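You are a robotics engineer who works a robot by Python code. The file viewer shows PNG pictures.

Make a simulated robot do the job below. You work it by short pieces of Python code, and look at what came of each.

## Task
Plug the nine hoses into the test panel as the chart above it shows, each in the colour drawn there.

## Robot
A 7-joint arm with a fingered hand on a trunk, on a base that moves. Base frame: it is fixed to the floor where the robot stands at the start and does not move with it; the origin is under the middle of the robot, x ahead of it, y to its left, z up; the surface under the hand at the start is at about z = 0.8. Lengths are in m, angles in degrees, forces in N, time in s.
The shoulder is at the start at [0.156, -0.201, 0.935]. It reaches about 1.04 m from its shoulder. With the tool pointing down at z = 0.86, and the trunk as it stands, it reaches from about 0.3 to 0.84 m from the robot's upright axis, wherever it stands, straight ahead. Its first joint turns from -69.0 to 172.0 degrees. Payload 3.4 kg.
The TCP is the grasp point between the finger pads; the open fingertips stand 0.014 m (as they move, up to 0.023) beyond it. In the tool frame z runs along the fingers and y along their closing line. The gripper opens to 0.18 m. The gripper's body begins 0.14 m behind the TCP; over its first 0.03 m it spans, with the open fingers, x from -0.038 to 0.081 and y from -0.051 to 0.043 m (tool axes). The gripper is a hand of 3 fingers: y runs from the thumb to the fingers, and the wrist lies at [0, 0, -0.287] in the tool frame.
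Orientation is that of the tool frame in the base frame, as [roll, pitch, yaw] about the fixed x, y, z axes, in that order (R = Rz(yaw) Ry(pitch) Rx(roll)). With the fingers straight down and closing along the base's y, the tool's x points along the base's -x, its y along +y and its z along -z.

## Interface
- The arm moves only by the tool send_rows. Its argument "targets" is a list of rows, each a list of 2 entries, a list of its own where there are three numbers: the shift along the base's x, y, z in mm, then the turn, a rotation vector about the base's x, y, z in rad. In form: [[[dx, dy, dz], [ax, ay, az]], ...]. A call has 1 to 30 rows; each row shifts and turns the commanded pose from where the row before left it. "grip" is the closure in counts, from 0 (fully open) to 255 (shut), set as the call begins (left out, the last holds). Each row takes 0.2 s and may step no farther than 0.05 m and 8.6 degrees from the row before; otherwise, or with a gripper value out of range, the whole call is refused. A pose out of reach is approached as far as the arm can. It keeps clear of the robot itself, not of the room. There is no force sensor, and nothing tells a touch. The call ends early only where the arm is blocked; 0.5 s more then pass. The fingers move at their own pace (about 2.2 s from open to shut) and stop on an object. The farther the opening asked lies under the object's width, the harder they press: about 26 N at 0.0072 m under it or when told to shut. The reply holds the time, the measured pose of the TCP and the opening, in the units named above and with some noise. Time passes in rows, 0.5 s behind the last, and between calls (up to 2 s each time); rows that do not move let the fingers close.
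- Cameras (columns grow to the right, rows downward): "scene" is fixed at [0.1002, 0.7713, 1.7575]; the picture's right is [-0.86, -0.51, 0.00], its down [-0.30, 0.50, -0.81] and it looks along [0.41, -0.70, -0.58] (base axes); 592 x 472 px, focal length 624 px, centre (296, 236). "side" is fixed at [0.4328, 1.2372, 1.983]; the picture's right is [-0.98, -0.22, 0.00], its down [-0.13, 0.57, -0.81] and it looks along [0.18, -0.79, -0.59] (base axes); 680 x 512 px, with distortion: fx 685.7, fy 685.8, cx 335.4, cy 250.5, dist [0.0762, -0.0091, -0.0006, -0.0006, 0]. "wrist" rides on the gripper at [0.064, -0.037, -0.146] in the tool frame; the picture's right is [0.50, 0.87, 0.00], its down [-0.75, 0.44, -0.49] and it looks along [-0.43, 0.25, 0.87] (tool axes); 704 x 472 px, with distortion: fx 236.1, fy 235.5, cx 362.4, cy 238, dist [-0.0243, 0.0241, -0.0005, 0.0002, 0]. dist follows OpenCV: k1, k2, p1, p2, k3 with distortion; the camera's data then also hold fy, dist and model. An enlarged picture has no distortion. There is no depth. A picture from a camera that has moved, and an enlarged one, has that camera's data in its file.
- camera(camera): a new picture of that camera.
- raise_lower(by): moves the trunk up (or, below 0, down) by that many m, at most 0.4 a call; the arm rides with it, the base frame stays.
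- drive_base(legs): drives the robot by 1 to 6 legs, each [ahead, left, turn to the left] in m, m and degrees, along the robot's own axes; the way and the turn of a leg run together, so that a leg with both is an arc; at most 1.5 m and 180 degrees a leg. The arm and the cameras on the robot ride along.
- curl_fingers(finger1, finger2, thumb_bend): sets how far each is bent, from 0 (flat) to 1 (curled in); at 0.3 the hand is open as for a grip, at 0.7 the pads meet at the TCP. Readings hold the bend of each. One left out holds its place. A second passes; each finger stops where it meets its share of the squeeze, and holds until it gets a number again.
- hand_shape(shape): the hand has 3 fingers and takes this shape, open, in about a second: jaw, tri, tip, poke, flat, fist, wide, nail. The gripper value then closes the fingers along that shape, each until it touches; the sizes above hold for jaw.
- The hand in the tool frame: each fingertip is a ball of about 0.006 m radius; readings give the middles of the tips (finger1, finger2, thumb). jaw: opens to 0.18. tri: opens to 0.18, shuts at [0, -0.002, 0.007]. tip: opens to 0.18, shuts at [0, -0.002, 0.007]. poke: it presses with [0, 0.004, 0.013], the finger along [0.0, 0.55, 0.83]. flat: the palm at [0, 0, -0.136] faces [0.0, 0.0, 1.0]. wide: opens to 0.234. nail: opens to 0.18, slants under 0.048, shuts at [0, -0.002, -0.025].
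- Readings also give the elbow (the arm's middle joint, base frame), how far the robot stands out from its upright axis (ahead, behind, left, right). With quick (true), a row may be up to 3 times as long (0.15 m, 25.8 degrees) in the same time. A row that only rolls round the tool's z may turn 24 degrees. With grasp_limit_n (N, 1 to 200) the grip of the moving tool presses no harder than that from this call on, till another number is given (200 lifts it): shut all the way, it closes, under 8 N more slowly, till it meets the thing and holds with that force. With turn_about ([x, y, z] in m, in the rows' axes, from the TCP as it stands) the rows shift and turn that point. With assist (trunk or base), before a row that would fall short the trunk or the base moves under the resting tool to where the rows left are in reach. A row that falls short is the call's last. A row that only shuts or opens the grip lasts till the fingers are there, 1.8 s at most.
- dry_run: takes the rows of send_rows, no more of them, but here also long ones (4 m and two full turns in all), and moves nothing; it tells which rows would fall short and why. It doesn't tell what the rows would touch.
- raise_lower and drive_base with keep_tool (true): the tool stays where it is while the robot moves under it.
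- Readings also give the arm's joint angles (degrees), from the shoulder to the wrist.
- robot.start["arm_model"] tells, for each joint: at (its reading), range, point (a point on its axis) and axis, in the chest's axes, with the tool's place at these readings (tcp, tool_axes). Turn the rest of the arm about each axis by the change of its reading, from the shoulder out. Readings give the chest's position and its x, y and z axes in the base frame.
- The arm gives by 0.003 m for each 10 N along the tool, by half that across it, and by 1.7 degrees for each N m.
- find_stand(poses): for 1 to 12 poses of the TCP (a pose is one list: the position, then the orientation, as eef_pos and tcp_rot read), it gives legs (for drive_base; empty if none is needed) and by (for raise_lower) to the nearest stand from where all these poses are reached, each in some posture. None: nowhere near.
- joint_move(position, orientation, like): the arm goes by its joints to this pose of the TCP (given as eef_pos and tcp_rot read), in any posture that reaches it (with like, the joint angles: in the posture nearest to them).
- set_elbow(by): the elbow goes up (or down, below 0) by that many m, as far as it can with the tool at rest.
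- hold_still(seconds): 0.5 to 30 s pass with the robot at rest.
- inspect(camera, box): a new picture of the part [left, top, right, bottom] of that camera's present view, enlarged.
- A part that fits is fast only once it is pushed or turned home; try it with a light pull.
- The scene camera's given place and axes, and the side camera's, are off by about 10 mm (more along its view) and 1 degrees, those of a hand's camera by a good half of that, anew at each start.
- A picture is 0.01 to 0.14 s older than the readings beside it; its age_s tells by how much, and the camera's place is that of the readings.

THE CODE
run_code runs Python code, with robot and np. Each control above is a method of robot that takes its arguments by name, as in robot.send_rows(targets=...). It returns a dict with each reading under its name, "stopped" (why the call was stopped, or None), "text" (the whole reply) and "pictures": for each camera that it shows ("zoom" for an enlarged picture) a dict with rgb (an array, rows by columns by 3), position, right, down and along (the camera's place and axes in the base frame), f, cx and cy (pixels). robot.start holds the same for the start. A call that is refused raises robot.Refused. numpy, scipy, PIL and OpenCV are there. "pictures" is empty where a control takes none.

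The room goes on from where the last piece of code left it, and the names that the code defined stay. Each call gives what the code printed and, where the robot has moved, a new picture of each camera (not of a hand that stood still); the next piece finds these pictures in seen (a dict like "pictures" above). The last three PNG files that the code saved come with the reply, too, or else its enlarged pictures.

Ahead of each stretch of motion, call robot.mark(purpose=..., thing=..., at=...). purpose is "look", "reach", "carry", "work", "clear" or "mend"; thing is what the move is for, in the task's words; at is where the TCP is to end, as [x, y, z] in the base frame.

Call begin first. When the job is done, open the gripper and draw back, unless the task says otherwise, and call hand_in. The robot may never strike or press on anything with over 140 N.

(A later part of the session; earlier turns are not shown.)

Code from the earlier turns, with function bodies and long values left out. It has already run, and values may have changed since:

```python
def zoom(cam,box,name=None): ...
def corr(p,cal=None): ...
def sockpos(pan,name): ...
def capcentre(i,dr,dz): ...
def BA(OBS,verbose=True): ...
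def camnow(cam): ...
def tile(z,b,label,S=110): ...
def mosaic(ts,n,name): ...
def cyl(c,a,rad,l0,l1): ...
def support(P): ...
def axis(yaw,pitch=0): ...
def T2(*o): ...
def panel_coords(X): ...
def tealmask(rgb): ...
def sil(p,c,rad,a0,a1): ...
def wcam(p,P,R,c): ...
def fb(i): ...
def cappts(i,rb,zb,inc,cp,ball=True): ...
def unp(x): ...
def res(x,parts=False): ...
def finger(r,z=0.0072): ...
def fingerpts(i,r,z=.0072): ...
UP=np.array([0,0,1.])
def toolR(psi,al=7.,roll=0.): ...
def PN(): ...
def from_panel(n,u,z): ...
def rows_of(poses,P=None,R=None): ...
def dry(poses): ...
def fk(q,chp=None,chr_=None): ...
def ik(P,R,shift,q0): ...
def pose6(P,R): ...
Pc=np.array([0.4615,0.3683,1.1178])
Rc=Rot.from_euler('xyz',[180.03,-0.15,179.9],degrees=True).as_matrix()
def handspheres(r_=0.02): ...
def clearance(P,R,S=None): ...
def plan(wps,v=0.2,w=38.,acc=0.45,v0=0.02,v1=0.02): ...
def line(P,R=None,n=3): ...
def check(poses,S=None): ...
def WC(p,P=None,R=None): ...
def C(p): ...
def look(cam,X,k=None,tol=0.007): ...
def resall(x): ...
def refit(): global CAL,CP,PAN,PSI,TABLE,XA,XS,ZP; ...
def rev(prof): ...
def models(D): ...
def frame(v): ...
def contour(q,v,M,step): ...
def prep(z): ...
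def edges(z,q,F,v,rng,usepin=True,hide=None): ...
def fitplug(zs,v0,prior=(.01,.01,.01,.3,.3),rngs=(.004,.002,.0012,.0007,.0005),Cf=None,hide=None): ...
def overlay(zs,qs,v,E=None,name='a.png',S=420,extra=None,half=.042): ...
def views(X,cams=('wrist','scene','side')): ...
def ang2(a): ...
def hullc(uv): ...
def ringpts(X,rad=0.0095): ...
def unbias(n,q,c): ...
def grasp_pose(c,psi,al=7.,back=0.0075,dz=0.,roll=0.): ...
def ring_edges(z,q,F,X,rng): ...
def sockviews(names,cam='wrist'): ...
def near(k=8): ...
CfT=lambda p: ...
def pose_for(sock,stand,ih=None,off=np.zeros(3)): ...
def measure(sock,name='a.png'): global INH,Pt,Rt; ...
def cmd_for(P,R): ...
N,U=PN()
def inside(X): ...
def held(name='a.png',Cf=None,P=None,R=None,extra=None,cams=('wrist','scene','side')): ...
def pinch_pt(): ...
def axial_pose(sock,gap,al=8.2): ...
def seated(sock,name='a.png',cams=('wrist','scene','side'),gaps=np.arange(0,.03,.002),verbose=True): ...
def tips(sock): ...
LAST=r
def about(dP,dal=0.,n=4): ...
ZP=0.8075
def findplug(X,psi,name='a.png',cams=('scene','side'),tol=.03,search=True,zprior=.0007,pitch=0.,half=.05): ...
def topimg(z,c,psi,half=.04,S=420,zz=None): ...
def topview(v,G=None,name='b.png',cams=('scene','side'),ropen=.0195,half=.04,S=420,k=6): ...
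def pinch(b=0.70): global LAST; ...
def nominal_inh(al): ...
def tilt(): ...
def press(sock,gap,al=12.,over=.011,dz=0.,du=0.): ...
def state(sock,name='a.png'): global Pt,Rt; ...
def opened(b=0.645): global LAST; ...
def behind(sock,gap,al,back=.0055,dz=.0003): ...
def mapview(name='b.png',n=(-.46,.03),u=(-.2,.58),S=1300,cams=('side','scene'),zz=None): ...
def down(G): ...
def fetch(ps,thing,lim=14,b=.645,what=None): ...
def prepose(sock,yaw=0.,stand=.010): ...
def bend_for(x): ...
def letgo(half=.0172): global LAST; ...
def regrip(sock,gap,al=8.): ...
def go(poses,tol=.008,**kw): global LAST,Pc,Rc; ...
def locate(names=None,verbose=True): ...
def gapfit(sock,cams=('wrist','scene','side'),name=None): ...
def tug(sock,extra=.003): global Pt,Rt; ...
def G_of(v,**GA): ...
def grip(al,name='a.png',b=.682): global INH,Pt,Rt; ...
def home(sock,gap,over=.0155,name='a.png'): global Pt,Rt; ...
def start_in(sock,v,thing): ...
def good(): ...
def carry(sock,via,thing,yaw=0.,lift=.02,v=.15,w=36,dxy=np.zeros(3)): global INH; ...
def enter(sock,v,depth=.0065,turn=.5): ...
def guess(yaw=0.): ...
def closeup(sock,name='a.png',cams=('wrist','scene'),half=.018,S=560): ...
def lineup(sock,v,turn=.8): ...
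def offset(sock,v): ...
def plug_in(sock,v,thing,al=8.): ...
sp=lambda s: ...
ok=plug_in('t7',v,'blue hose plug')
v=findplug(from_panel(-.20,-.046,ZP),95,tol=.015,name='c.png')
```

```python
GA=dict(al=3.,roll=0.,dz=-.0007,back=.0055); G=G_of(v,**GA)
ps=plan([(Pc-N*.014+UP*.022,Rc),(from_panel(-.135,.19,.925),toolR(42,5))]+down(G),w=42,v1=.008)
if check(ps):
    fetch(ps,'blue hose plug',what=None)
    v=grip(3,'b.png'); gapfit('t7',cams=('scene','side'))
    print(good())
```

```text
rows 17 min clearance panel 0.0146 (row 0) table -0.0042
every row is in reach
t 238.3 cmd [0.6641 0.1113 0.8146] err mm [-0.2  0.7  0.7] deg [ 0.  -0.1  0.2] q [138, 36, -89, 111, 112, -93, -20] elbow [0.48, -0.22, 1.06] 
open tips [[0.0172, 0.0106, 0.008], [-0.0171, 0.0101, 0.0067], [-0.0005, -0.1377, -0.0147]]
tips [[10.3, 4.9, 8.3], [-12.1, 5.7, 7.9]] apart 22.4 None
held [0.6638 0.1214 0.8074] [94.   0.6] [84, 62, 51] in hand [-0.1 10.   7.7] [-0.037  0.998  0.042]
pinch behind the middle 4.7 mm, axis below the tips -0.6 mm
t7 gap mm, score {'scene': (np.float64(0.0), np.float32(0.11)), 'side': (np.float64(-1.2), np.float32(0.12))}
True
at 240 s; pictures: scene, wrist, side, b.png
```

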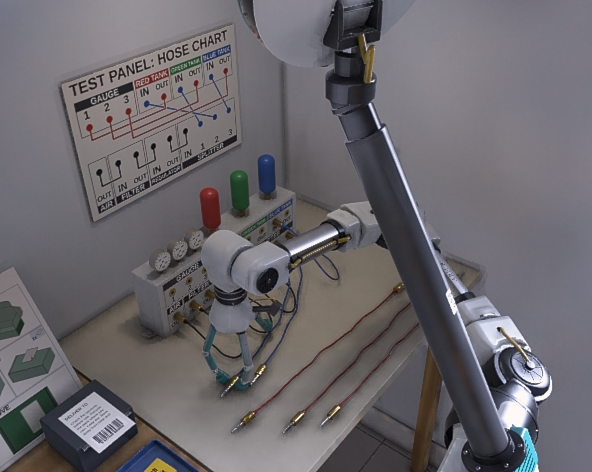

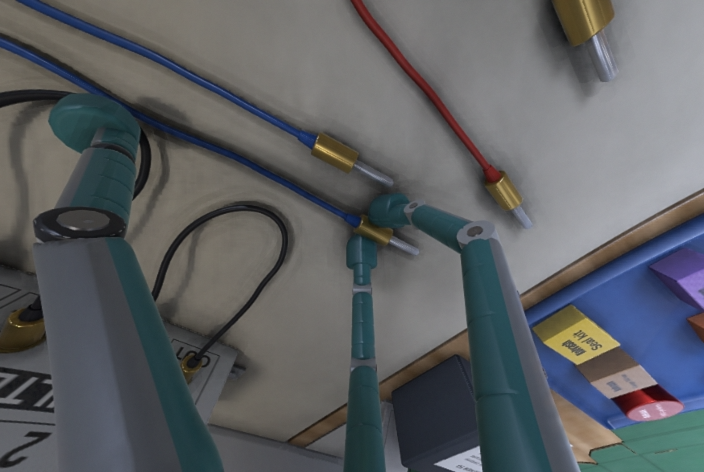

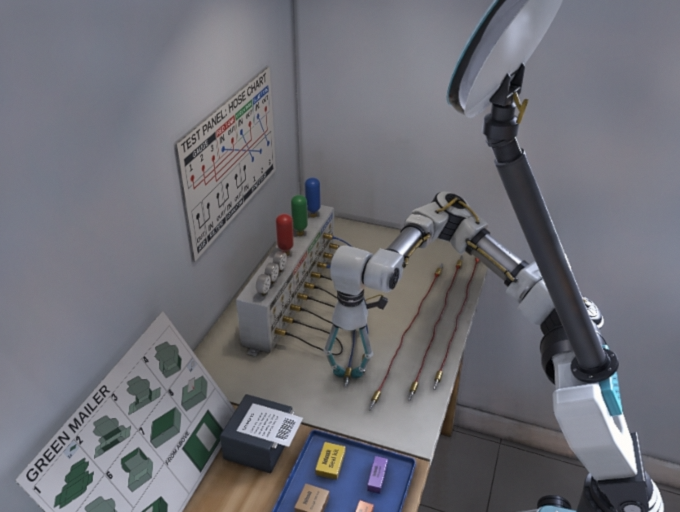

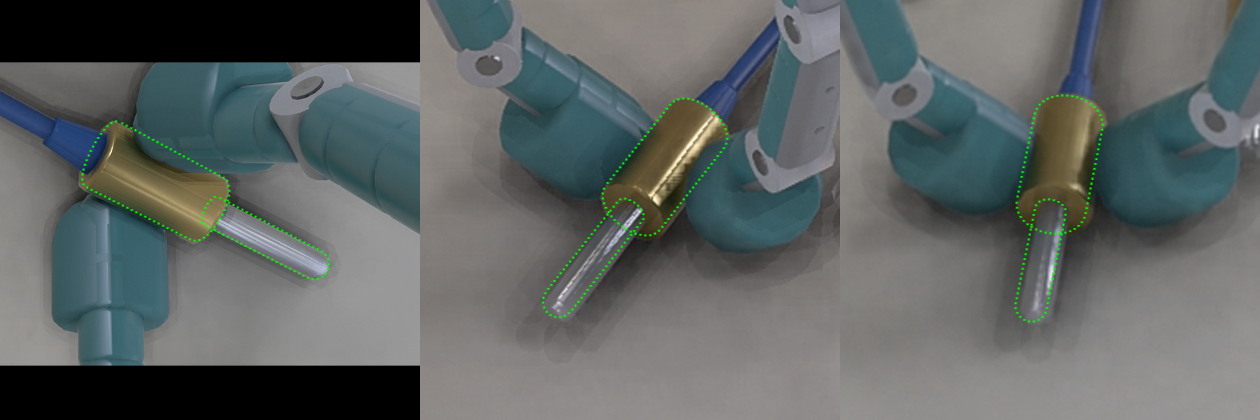

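```python
v=carry('t5',[(from_panel(-.19,.05,.872),toolR(62,3)),(from_panel(-.135,.185,.91),toolR(20,3))],'blue hose plug',yaw=-6,lift=.02)
print(offset('t5',v))
```

```text
rows 18 min clearance panel 0.0283 (row 17) table 0.0038
every row is in reach
t 243.8 cmd [ 0.7672 -0.1758  0.9169] err mm [-0.2 -0.6  0.4] deg [-0.2 -0.2  0.2] q [150, 45, -100, 77, 109, -108, 34] elbow [0.43, -0.27, 1.09] 
[[0.0099, 0.0074, 0.0084], [-0.0116, 0.0069, 0.0091]]
hand off by [ 0.6 -0.5  0.2] [-0.35  0.12  0.19] 5 rings, res mm 0.02
held [ 0.7787 -0.1778  0.9083] [-3.   1.3] [91, 24, 34] in hand [-1.3 10.9  8.8] [-0.043  0.999 -0.022]
tip in/right/up mm [-10.4  -1.6   1.6] yaw,pitch [3.7 1.3]
(np.float64(0.0016750817635861278), np.float64(3.939077606004115))
at 244 s; pictures: scene, wrist, side, a.png
```

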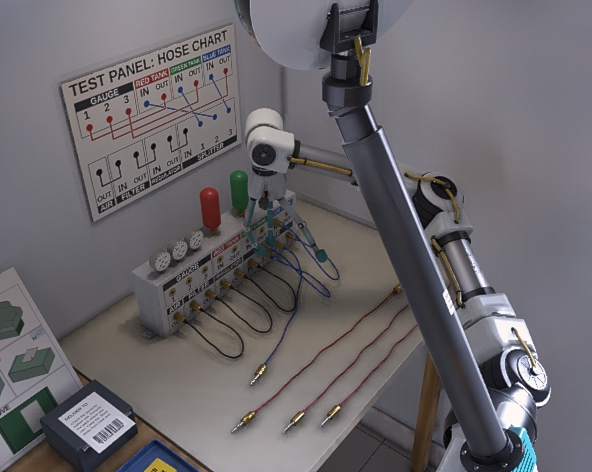

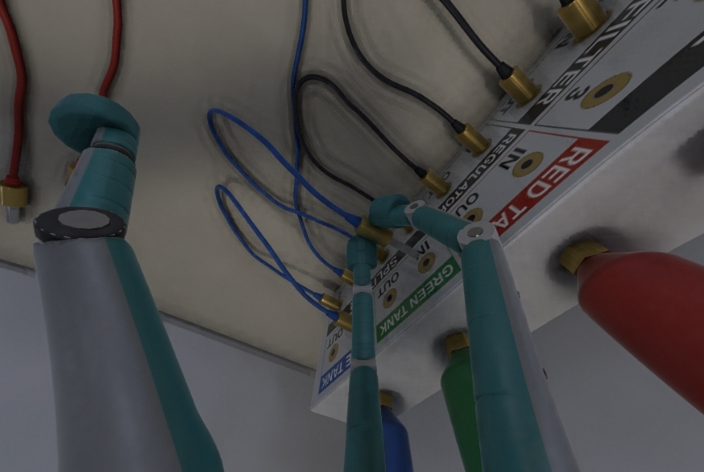

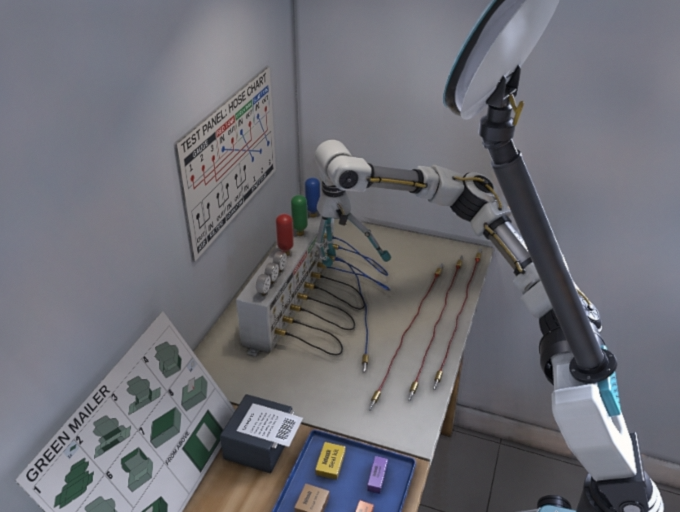

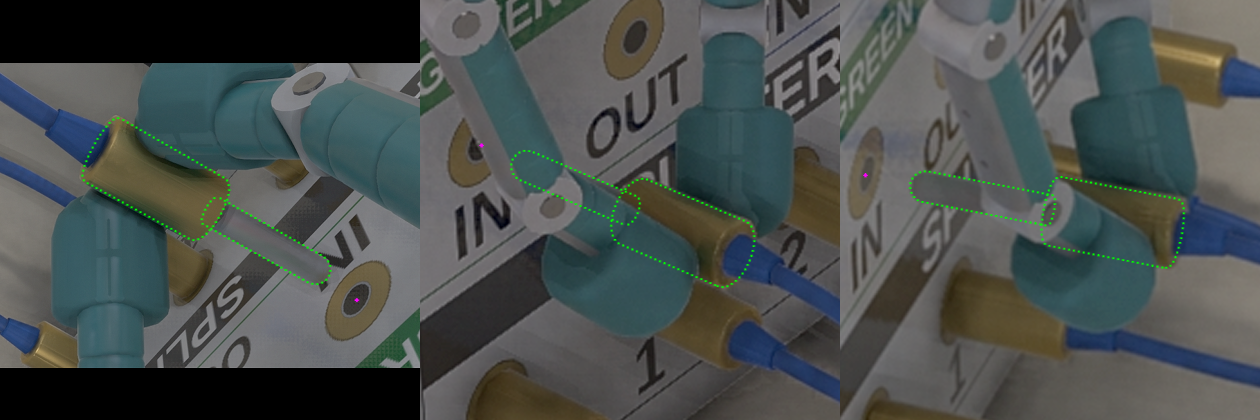

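```python
ok=plug_in('t5',v,'blue hose plug'); print(ok)
v=findplug(from_panel(-.226,.015,ZP),97,tol=.02,name='c.png')
```

```text
clearance at entry 0.0134
t 245.5 cmd [ 0.7881 -0.1769  0.9168] err mm [-0.4  0.4 -0.2] deg [-0.1  0.  -0.1] q [151, 41, -102, 71, 109, -107, 32] elbow [0.44, -0.25, 1.09] 
hand off by [ 0.2 -0.3  0.2] [-0.2   0.26  0.07] 5 rings, res mm 0.03
t5 gap mm 19.8 (coarse 20) axis at the face right/up [-0.1  0.5] yaw,pitch [-0.  -0.6] [61, 19, 16]
tips from the socket [[-36.5, -10.9, 0.8], [-36.6, 12.5, 0.2]]
t 247.8 cmd [ 0.7743 -0.1759  0.9143] err mm [-0.2 -0.6  0.1] deg [-0.3  0.1 -0. ] q [153, 49, -102, 86, 106, -101, 43] elbow [0.4, -0.3, 1.08] 
tips [[4.9, 1.4, 7.0], [-5.8, 1.3, 7.2]] apart 10.7 None
hand off by [ 1.4 -0.5  0.7] [-0.28  0.3   0.16] 5 rings, res mm 0.03
tips from the socket [[-53.4, -4.7, 0.5], [-53.5, 6.0, 0.3]]
t 250.9 cmd [ 0.8094 -0.1797  0.9142] err mm [-6.  -0.   4.2] deg [-0.2  0.6 -0. ] q [152, 44, -103, 77, 106, -100, 38] elbow [0.43, -0.27, 1.09] 
[[0.0064, -0.0033, 0.006], [-0.0056, -0.0035, 0.005]]
hand off by [-6.2  0.3  3.5] [-0.31  0.89  0.13] 4 rings, res mm 0.04
t5 gap mm 0.1 (coarse 0) axis at the face right/up [-0.2  0.6] yaw,pitch [-0.1  0.8] [21, 1, 2]
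tips from the socket [[-30.6, -6.5, 3.6], [-30.9, 5.5, 4.6]]
tips from the socket [[-30.6, -6.5, 3.6], [-30.9, 5.5, 4.6]]
t 252.0 cmd [ 0.7939 -0.1779  0.9142] err mm [-1.1 -0.1  3.1] deg [-0.2  0.1  0.1] q [153, 46, -103, 81, 106, -100, 40] elbow [0.42, -0.28, 1.09] 
hand off by [-0.4 -0.3  3.4] [-0.24  0.32  0.12] 4 rings, res mm 0.04
tips from the socket [[-32.3, -5.6, 3.3], [-30.8, 6.1, 3.0]]
eased 15.6 mm, tips moved -0.8 mm [[0.0054, 0.0046, 0.0072], [-0.0063, 0.006, 0.0078]]
True
plug [0.6323 0.0691 0.8078] panel [-0.227  0.013] yaw,pitch [96.6 -0.8] [101, 75]
at 252 s; pictures: scene, wrist, side, b.png, a.png, c.png
```

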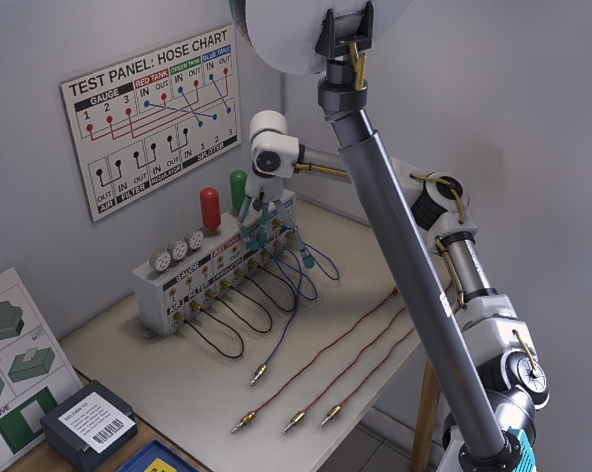

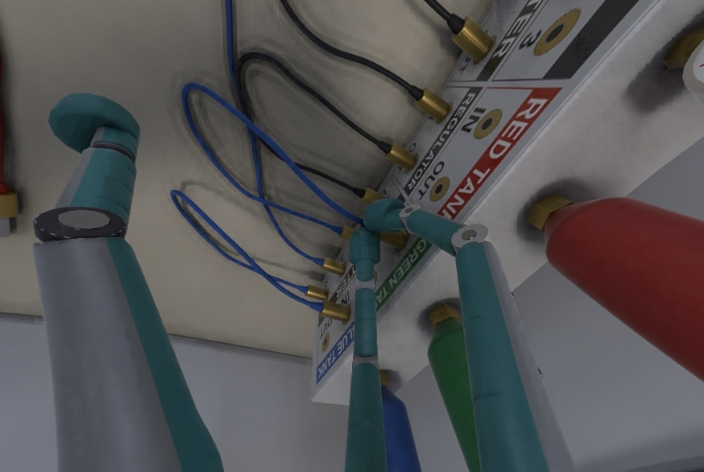

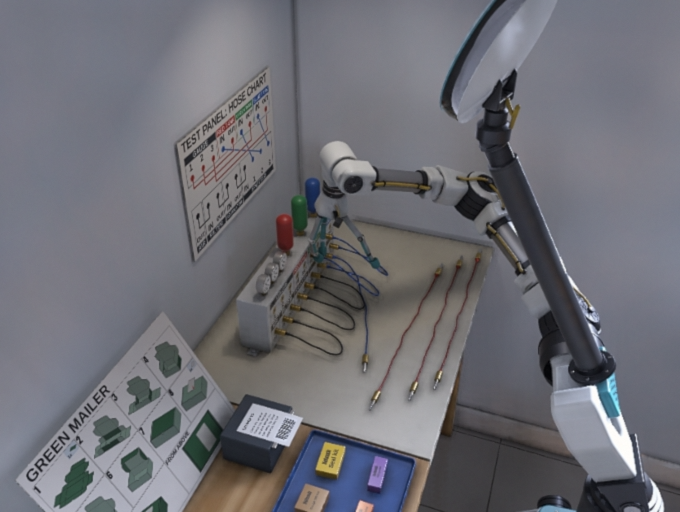

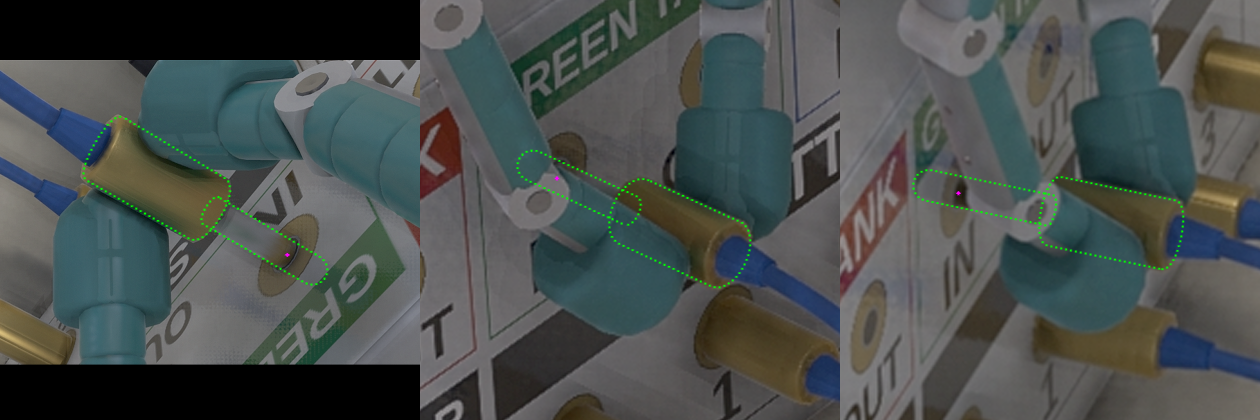

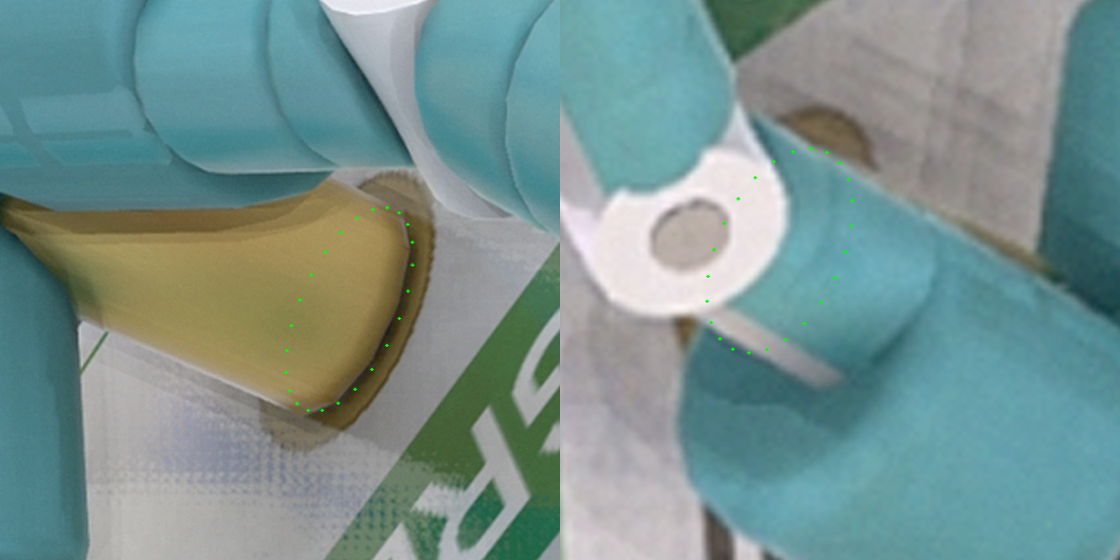

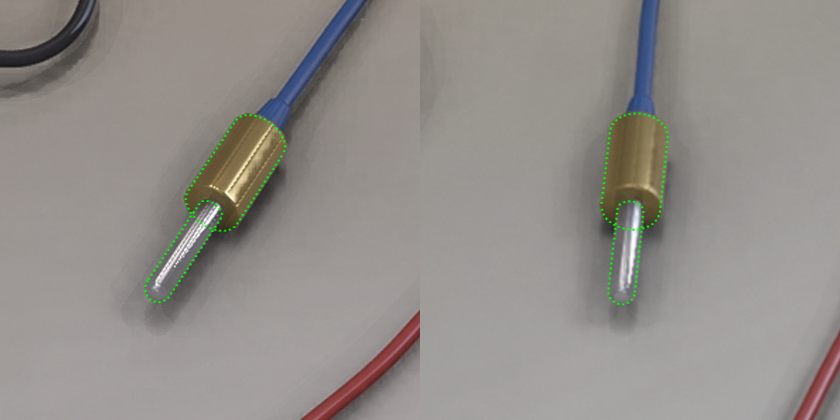

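```python
GA=dict(al=4.,roll=0.,dz=-.0007,back=.0055); G=G_of(v,**GA)
ps=plan([(Pc-N*.014+UP*.022,Rc),(from_panel(-.145,.15,.925),toolR(44,5))]+down(G),w=42,v1=.008)
if check(ps):
    fetch(ps,'blue hose plug',what=None)
    v=grip(4,'b.png'); gapfit('t5',cams=('scene','side'))
    print(good())
```

```text
rows 17 min clearance panel 0.0144 (row 0) table -0.0041
every row is in reach
t 257.1 cmd [0.6331 0.0561 0.8145] err mm [ 0.6 -0.3  0.5] deg [ 0.  -0.2 -0.1] q [143, 45, -90, 119, 115, -93, -22] elbow [0.44, -0.27, 1.05] 
open tips [[0.017, 0.0116, 0.0071], [-0.0168, 0.0098, 0.0074], [-0.0005, -0.1377, -0.0147]]
tips [[11.8, 6.1, 9.3], [-11.2, 5.3, 8.5]] apart 23.0 None
held [0.6311 0.0668 0.8074] [94.5 -0.6] [88, 68, 54] in hand [ 1.4 10.6  7.9] [-0.037  0.996  0.081]
pinch behind the middle 4.8 mm, axis below the tips -1.4 mm
t5 gap mm, score {'scene': (np.float64(9.5), np.float32(0.0)), 'side': (np.float64(-2.0), np.float32(0.1))}
True
at 259 s; pictures: scene, wrist, side, b.png
```

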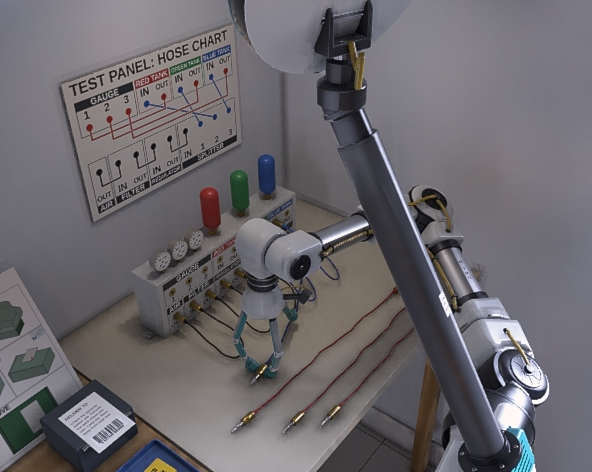

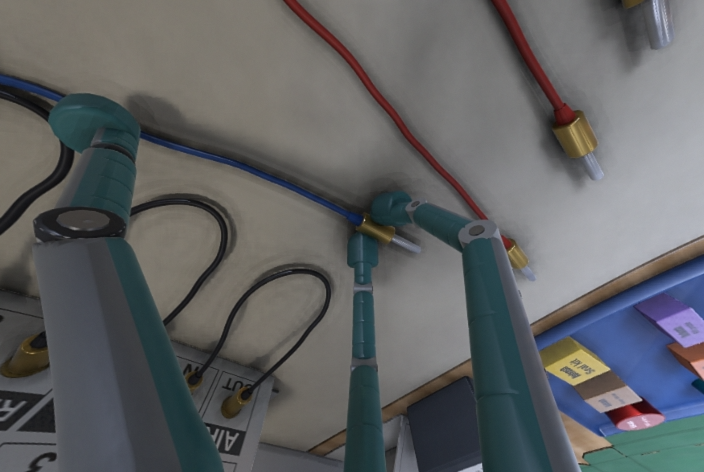

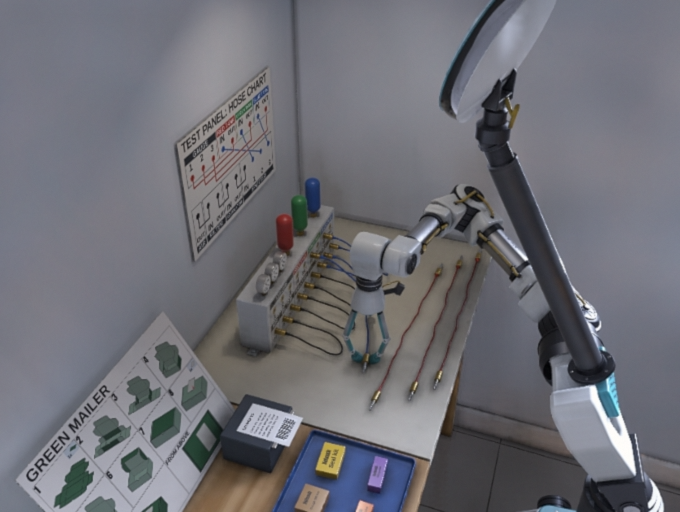

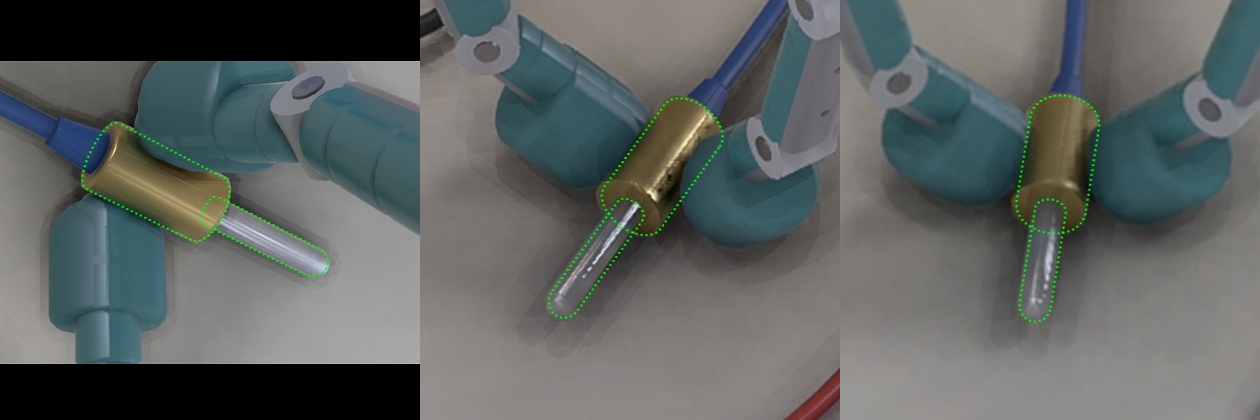

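```python
v=carry('t3',[(from_panel(-.195,.06,.87),toolR(62,3)),(from_panel(-.13,.115,.908),toolR(18,3))],'blue hose plug',yaw=0,lift=.02)
print(offset('t3',v))
```

```text
rows 19 min clearance panel 0.0342 (row 18) table 0.0038
every row is in reach
t 262.9 cmd [ 0.7773 -0.0811  0.9166] err mm [0.5 0.5 0.1] deg [-0.2  0.1 -0. ] q [154, 38, -104, 81, 114, -102, 49] elbow [0.44, -0.24, 1.11] 
[[0.0132, 0.0066, 0.0092], [-0.0102, 0.0066, 0.0083]]
hand off by [1.1 0.1 0.4] [-0.18  0.16  0.08] 5 rings, res mm 0.03
held [ 0.7907 -0.0816  0.9077] [-8.   3.8] [88, 31, 37] in hand [ 0.8 11.9  9.8] [-0.024  0.999 -0.027]
tip in/right/up mm [-9.7  1.3  2.7] yaw,pitch [-1.3  3.8]
(np.float64(0.002539729658388278), np.float64(3.984919392098371))
at 263 s; pictures: scene, wrist, side, a.png
```

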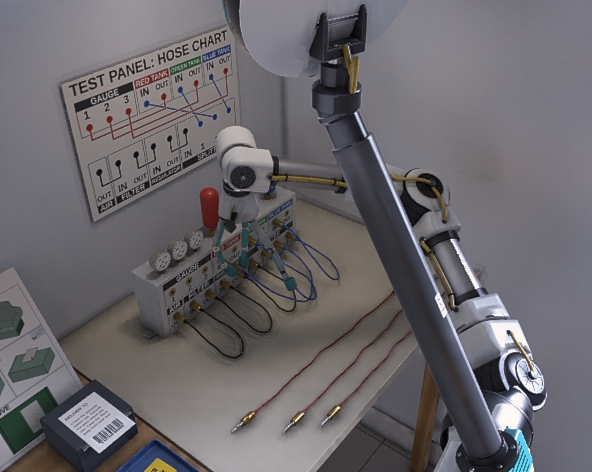

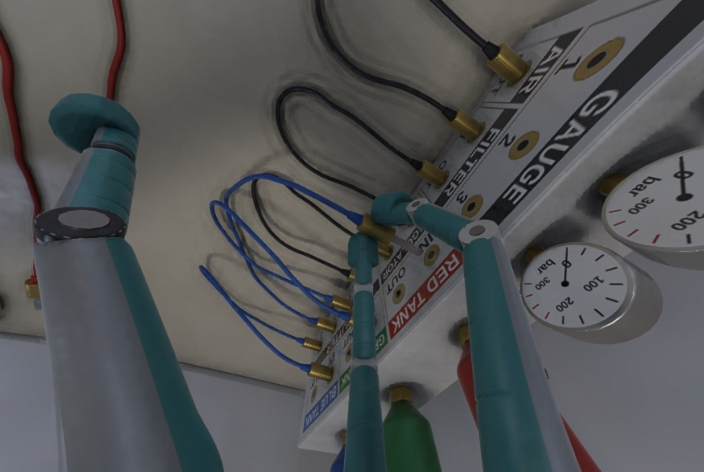

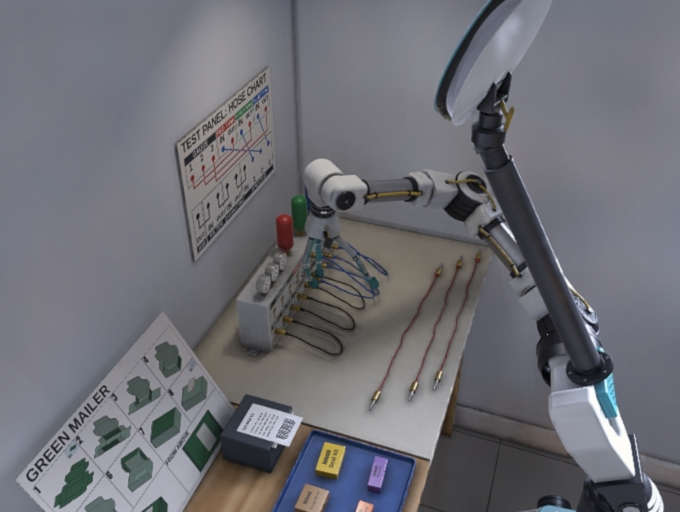

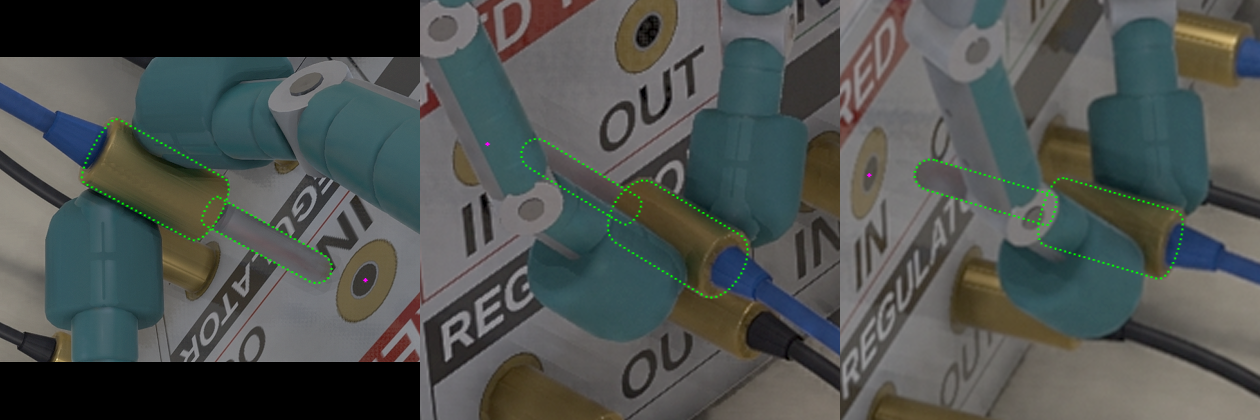

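```python
ok=plug_in('t3',v,'blue hose plug'); print(ok)
mapview('m.png',n=(-.46,.03),u=(-.2,.60),S=1300)
```

```text
clearance at entry 0.017
t 264.7 cmd [ 0.7977 -0.0829  0.9174] err mm [ 0.7 -0.7  0.6] deg [-0. -0.  0.] q [152, 34, -103, 73, 114, -104, 44] elbow [0.46, -0.21, 1.11] 
hand off by [ 0.3 -0.3  0.5] [-0.01  0.15  0.15] 5 rings, res mm 0.03
t3 gap mm 20.3 (coarse 20) axis at the face right/up [-0.2  0.8] yaw,pitch [-0.3 -0.6] [68, 28, 22]
tips from the socket [[-38.0, -12.1, 1.0], [-37.7, 11.3, 1.9]]
t 267.4 cmd [ 0.785  -0.0803  0.9143] err mm [ 2.2 -0.4  0.4] deg [-0.1  0.   0.1] q [155, 41, -104, 87, 110, -97, 51] elbow [0.43, -0.25, 1.11] 
tips [[5.7, 1.3, 6.9], [-5.8, 1.3, 8.6]] apart 11.6 None
hand off by [ 1.9 -1.2  0.9] [-0.14  0.14  0.18] 5 rings, res mm 0.03
tips from the socket [[-53.4, -4.9, 0.8], [-53.1, 6.6, -0.8]]
t 270.6 cmd [ 0.8206 -0.0841  0.9144] err mm [-6.1 -0.2  4.1] deg [-0.1  0.7  0.3] q [152, 36, -104, 78, 109, -98, 46] elbow [0.45, -0.22, 1.11] 
[[0.0059, -0.0037, 0.0055], [-0.0059, -0.0034, 0.0066]]
hand off by [-5.7 -0.3  3.2] [-0.09  0.82  0.38] 4 rings, res mm 0.02
t3 gap mm -0.1 (coarse 0) axis at the face right/up [-0.1 -0.1] yaw,pitch [-0.3  0.5] [21, 11, 2]
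tips from the socket [[-30.5, -5.6, 4.0], [-30.0, 6.2, 3.0]]
tips from the socket [[-30.5, -5.6, 4.0], [-30.0, 6.2, 3.0]]
t 271.9 cmd [ 0.8055 -0.0823  0.9144] err mm [-1.1 -1.2  4. ] deg [-0.1 -0.1  0.2] q [154, 38, -105, 82, 110, -97, 48] elbow [0.44, -0.24, 1.11] 
hand off by [-0.1 -1.2  3.3] [-0.14  0.11  0.31] 5 rings, res mm 0.03
tips from the socket [[-30.9, -5.9, 2.7], [-30.5, 6.5, 2.8]]
eased 15.2 mm, tips moved -0.4 mm [[0.0065, 0.0051, 0.0081], [-0.0059, 0.0055, 0.0081]]
True
at 272 s; pictures: scene, wrist, side, b.png, a.png, m.png
```

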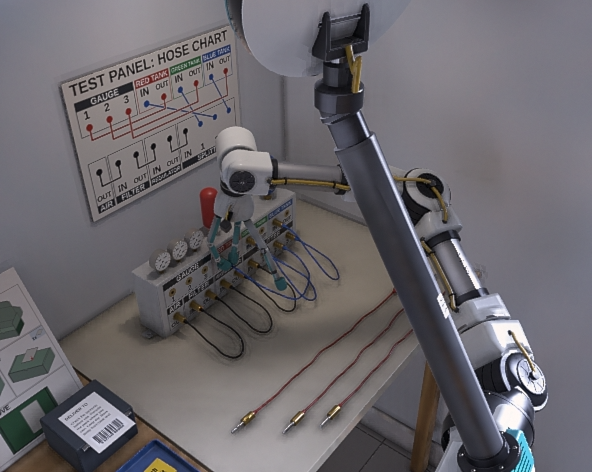

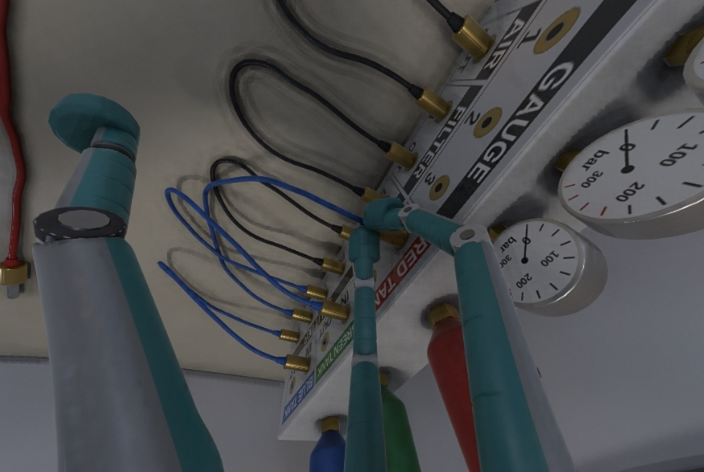

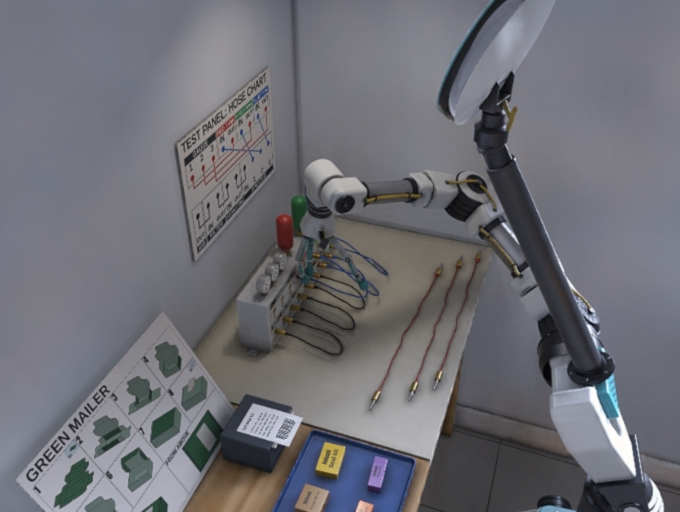

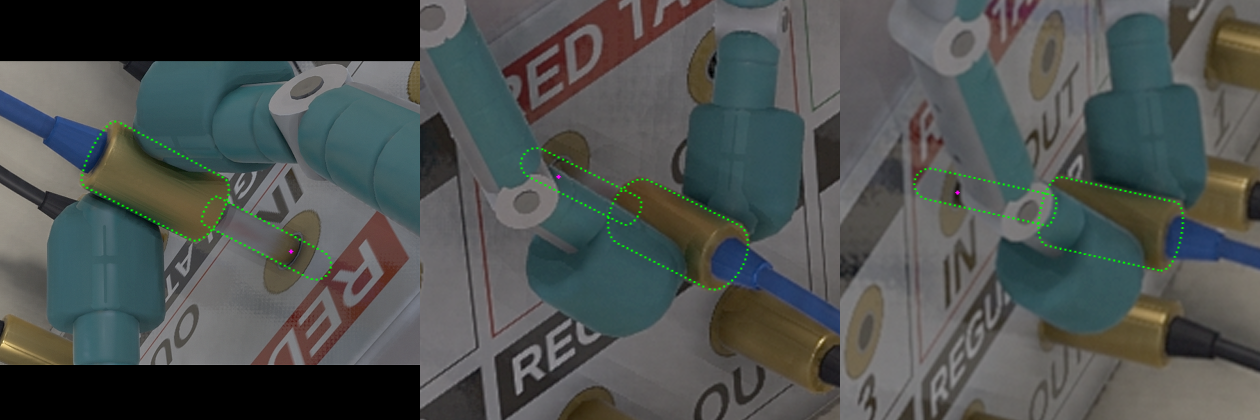

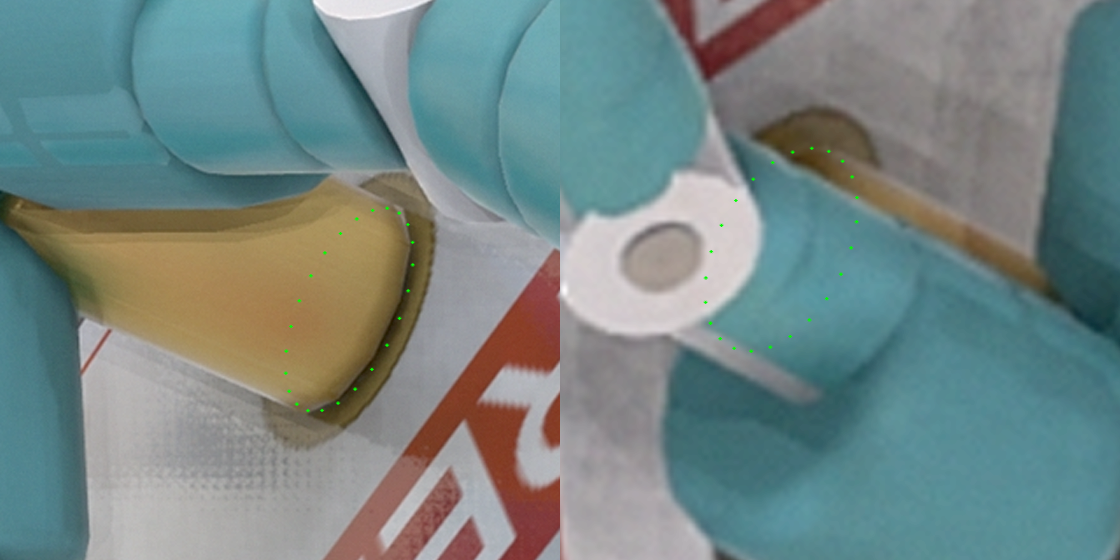

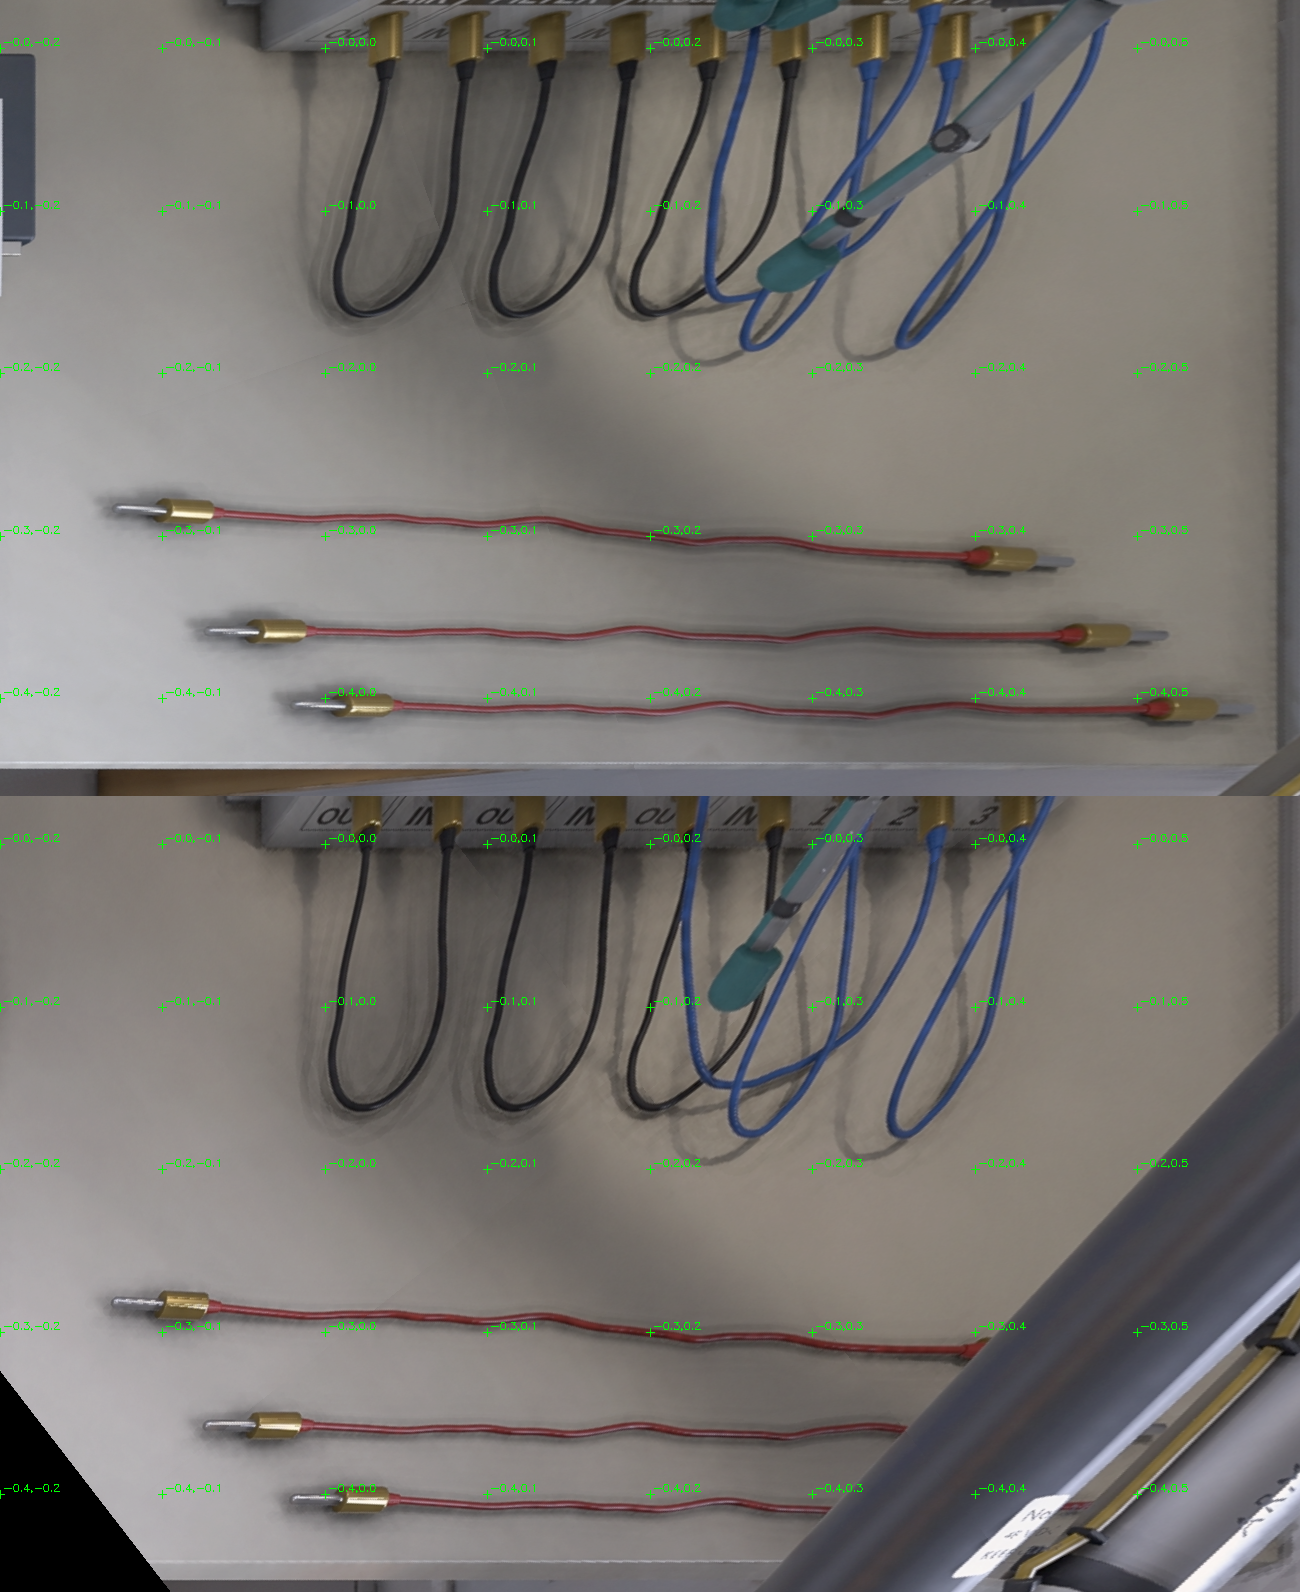

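```python
zoom('scene',[50,15,260,225],'a.png')
q=np.array(LAST['joint angles'])
def tryp(name,X,psi,al,roll=0.,shift=np.zeros(3)):
    vv=np.array([X[0],X[1],ZP,np.radians(psi),0.]); G=G_of(vv,al=al,roll=roll,dz=-.0007,back=.005)
    r=ik(G[0],G[1],shift,q); print(name,al,np.round(r[0]),round(float(r[1]),4),round(float(r[2]),1),np.round(r[3],2)); return G
cand={'R1L':((0.587,0.178),80),'R2L':((0.508,0.131),83),'R3L':((0.455,0.084),83),'R1R':((0.50,-0.317),-100),'R2R':((0.447,-0.367),-97),'R3R':((0.395,-0.415),-97)}
for k,(X,psi) in cand.items():
    G=tryp(k,X,psi,3.)
    ps=plan([(Pc-N*.014+UP*.022,Rc),(from_panel(-.17,.14 if k[-1]=='L' else .3,.93),toolR((psi-6.7)/2,4))]+down(G),w=42,v1=.008)
    check(ps)
```

```text
R1L 3.0 [143.  33. -89. 122. 115. -88.  10.] 0.0004 22.2 [ 0.48 -0.2   1.08]
rows 17 min clearance panel 0.0137 (row 0) table -0.0042
every row is in reach
R2L 3.0 [145.  42. -85. 137. 120. -88.  13.] 0.0051 7.2 [ 0.45 -0.26  1.08]
rows 17 min clearance panel 0.0139 (row 0) table -0.0042
every row is in reach
R3L 3.0 [ 170.   48. -105.  144.  132.  -77.    4.] 9.4345 0.0 [ 0.35 -0.29  1.15]
rows 17 min clearance panel 0.0140 (row 0) table -0.0042
would fall short: row 16, 17 (row 16: joint 1, 4 at its end (1 is at the shoulder); short by 0.009 m and 0.0 degrees; another posture of the arm reaches the last pose; with assist the robot looks for a place from which the rows are in reach)
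R1R 3.0 [ 52. 110.  -8. 125. 113. -95. 130.] 0.0015 18.8 [ 0.15 -0.38  1.06]
rows 16 min clearance panel 0.0138 (row 0) table -0.0042
would fall short: row 10, 11, 12 (row 10: joint 1, 6 at its end (1 is at the shoulder); short by 0.003 m and 0.0 degrees; another posture of the arm reaches the last pose; with assist the robot looks for a place from which the rows are in reach)
R2R 3.0 [ 78. 113. -32. 126. 111. -99. 119.] 0.0308 15.8 [ 0.09 -0.38  1.04]
rows 17 min clearance panel 0.0139 (row 0) table -0.0042
would fall short: row 10, 11, 12, 13, 14 (row 10: joint 1, 6 at its end (1 is at the shoulder); short by 0.024 m and 3.0 degrees; another posture of the arm reaches the last pose; with assist the robot looks for a place from which the rows are in reach)
R3R 3.0 [ 82. 123. -41. 125. 112. -94. 107.] 0.0263 19.4 [ 0.03 -0.36  1.07]
rows 18 min clearance panel 0.0143 (row 0) table -0.0042
would fall short: row 10, 11, 12, 13, 14, 15 (row 10: joint 1, 6 at its end (1 is at the shoulder); short by 0.04 m and 4.0 degrees; another posture of the arm reaches the last pose; with assist the robot looks for a place from which the rows are in reach)
at 272 s; pictures: scene, wrist, side, a.png
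```

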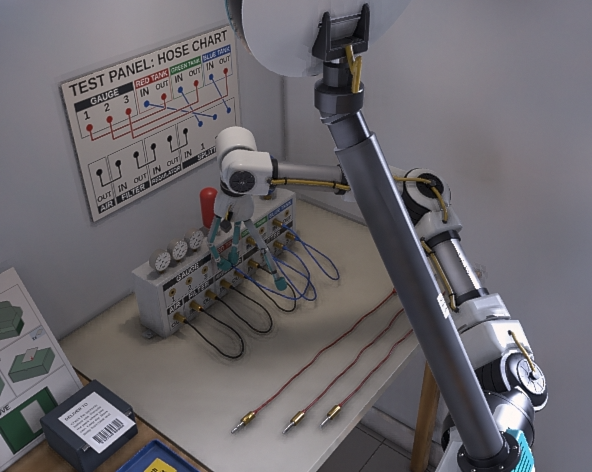

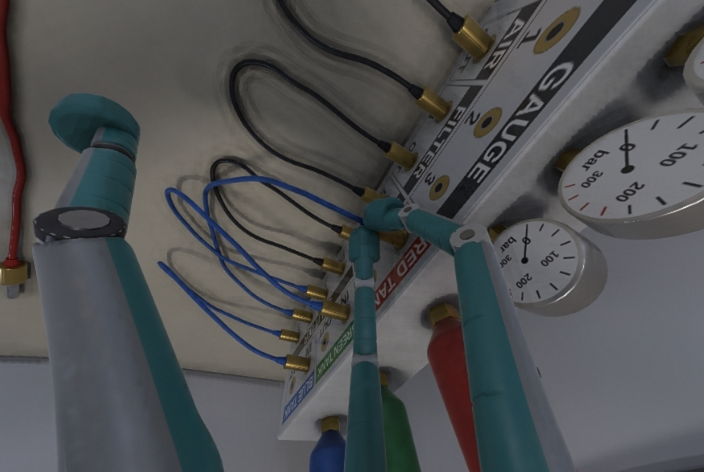

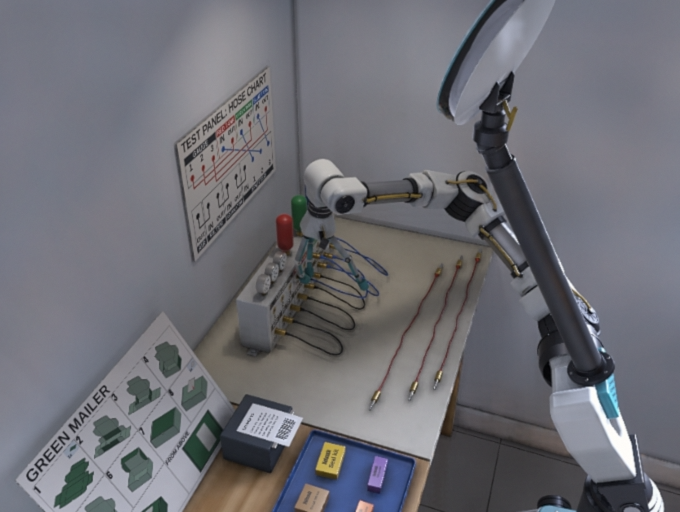

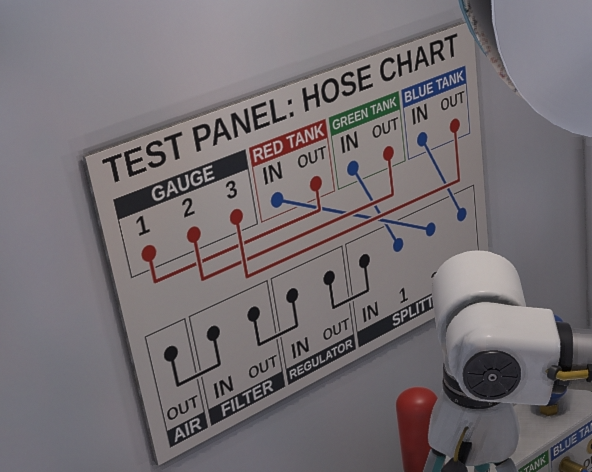

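```python
v=findplug(np.array([0.587,0.178,ZP]),80,tol=.015,name='c.png')
GA=dict(al=4.,roll=0.,dz=-.0005,back=.0055); G=G_of(v,**GA)
ps=plan([(Pc-N*.014+UP*.022,Rc),(from_panel(-.16,.045,.915),toolR(36,5))]+down(G),w=42,v1=.008)
if check(ps):
    fetch(ps,'red hose plug',what=None)
    v=grip(4,'b.png'); gapfit('t3',cams=('scene','side')); gapfit('t5',cams=('scene','side'))
    print(good())
```

```text
plug [0.5862 0.179  0.8074] panel [-0.285 -0.09 ] yaw,pitch [82.6  1.8] [123, 86]
rows 15 min clearance panel 0.0140 (row 0) table -0.0039
every row is in reach
t 277.2 cmd [0.5838 0.1661 0.8147] err mm [-0.4 -2.   0.9] deg [ 0.  -0.5 -0.2] q [146, 33, -91, 123, 117, -86, 7] elbow [0.47, -0.21, 1.09] 
open tips [[0.0181, 0.01, 0.0071], [-0.0167, 0.0095, 0.0069], [-0.0005, -0.1377, -0.0147]]
tips [[10.8, 4.8, 8.4], [-11.5, 5.0, 7.3]] apart 22.3 None
held [0.5852 0.1782 0.8081] [82.8  0.2] [83, 78, 55] in hand [ 0.9 11.9  7.4] [0.004 0.998 0.066]
pinch behind the middle 7.0 mm, axis below the tips -0.9 mm
t3 gap mm, score {'scene': (np.float64(0.0), np.float32(0.1)), 'side': (np.float64(-2.0), np.float32(0.12))}
t5 gap mm, score {'scene': (np.float64(0.0), np.float32(0.08)), 'side': (np.float64(-2.0), np.float32(0.11))}
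True
at 279 s; pictures: scene, wrist, side, c.png, b.png
```

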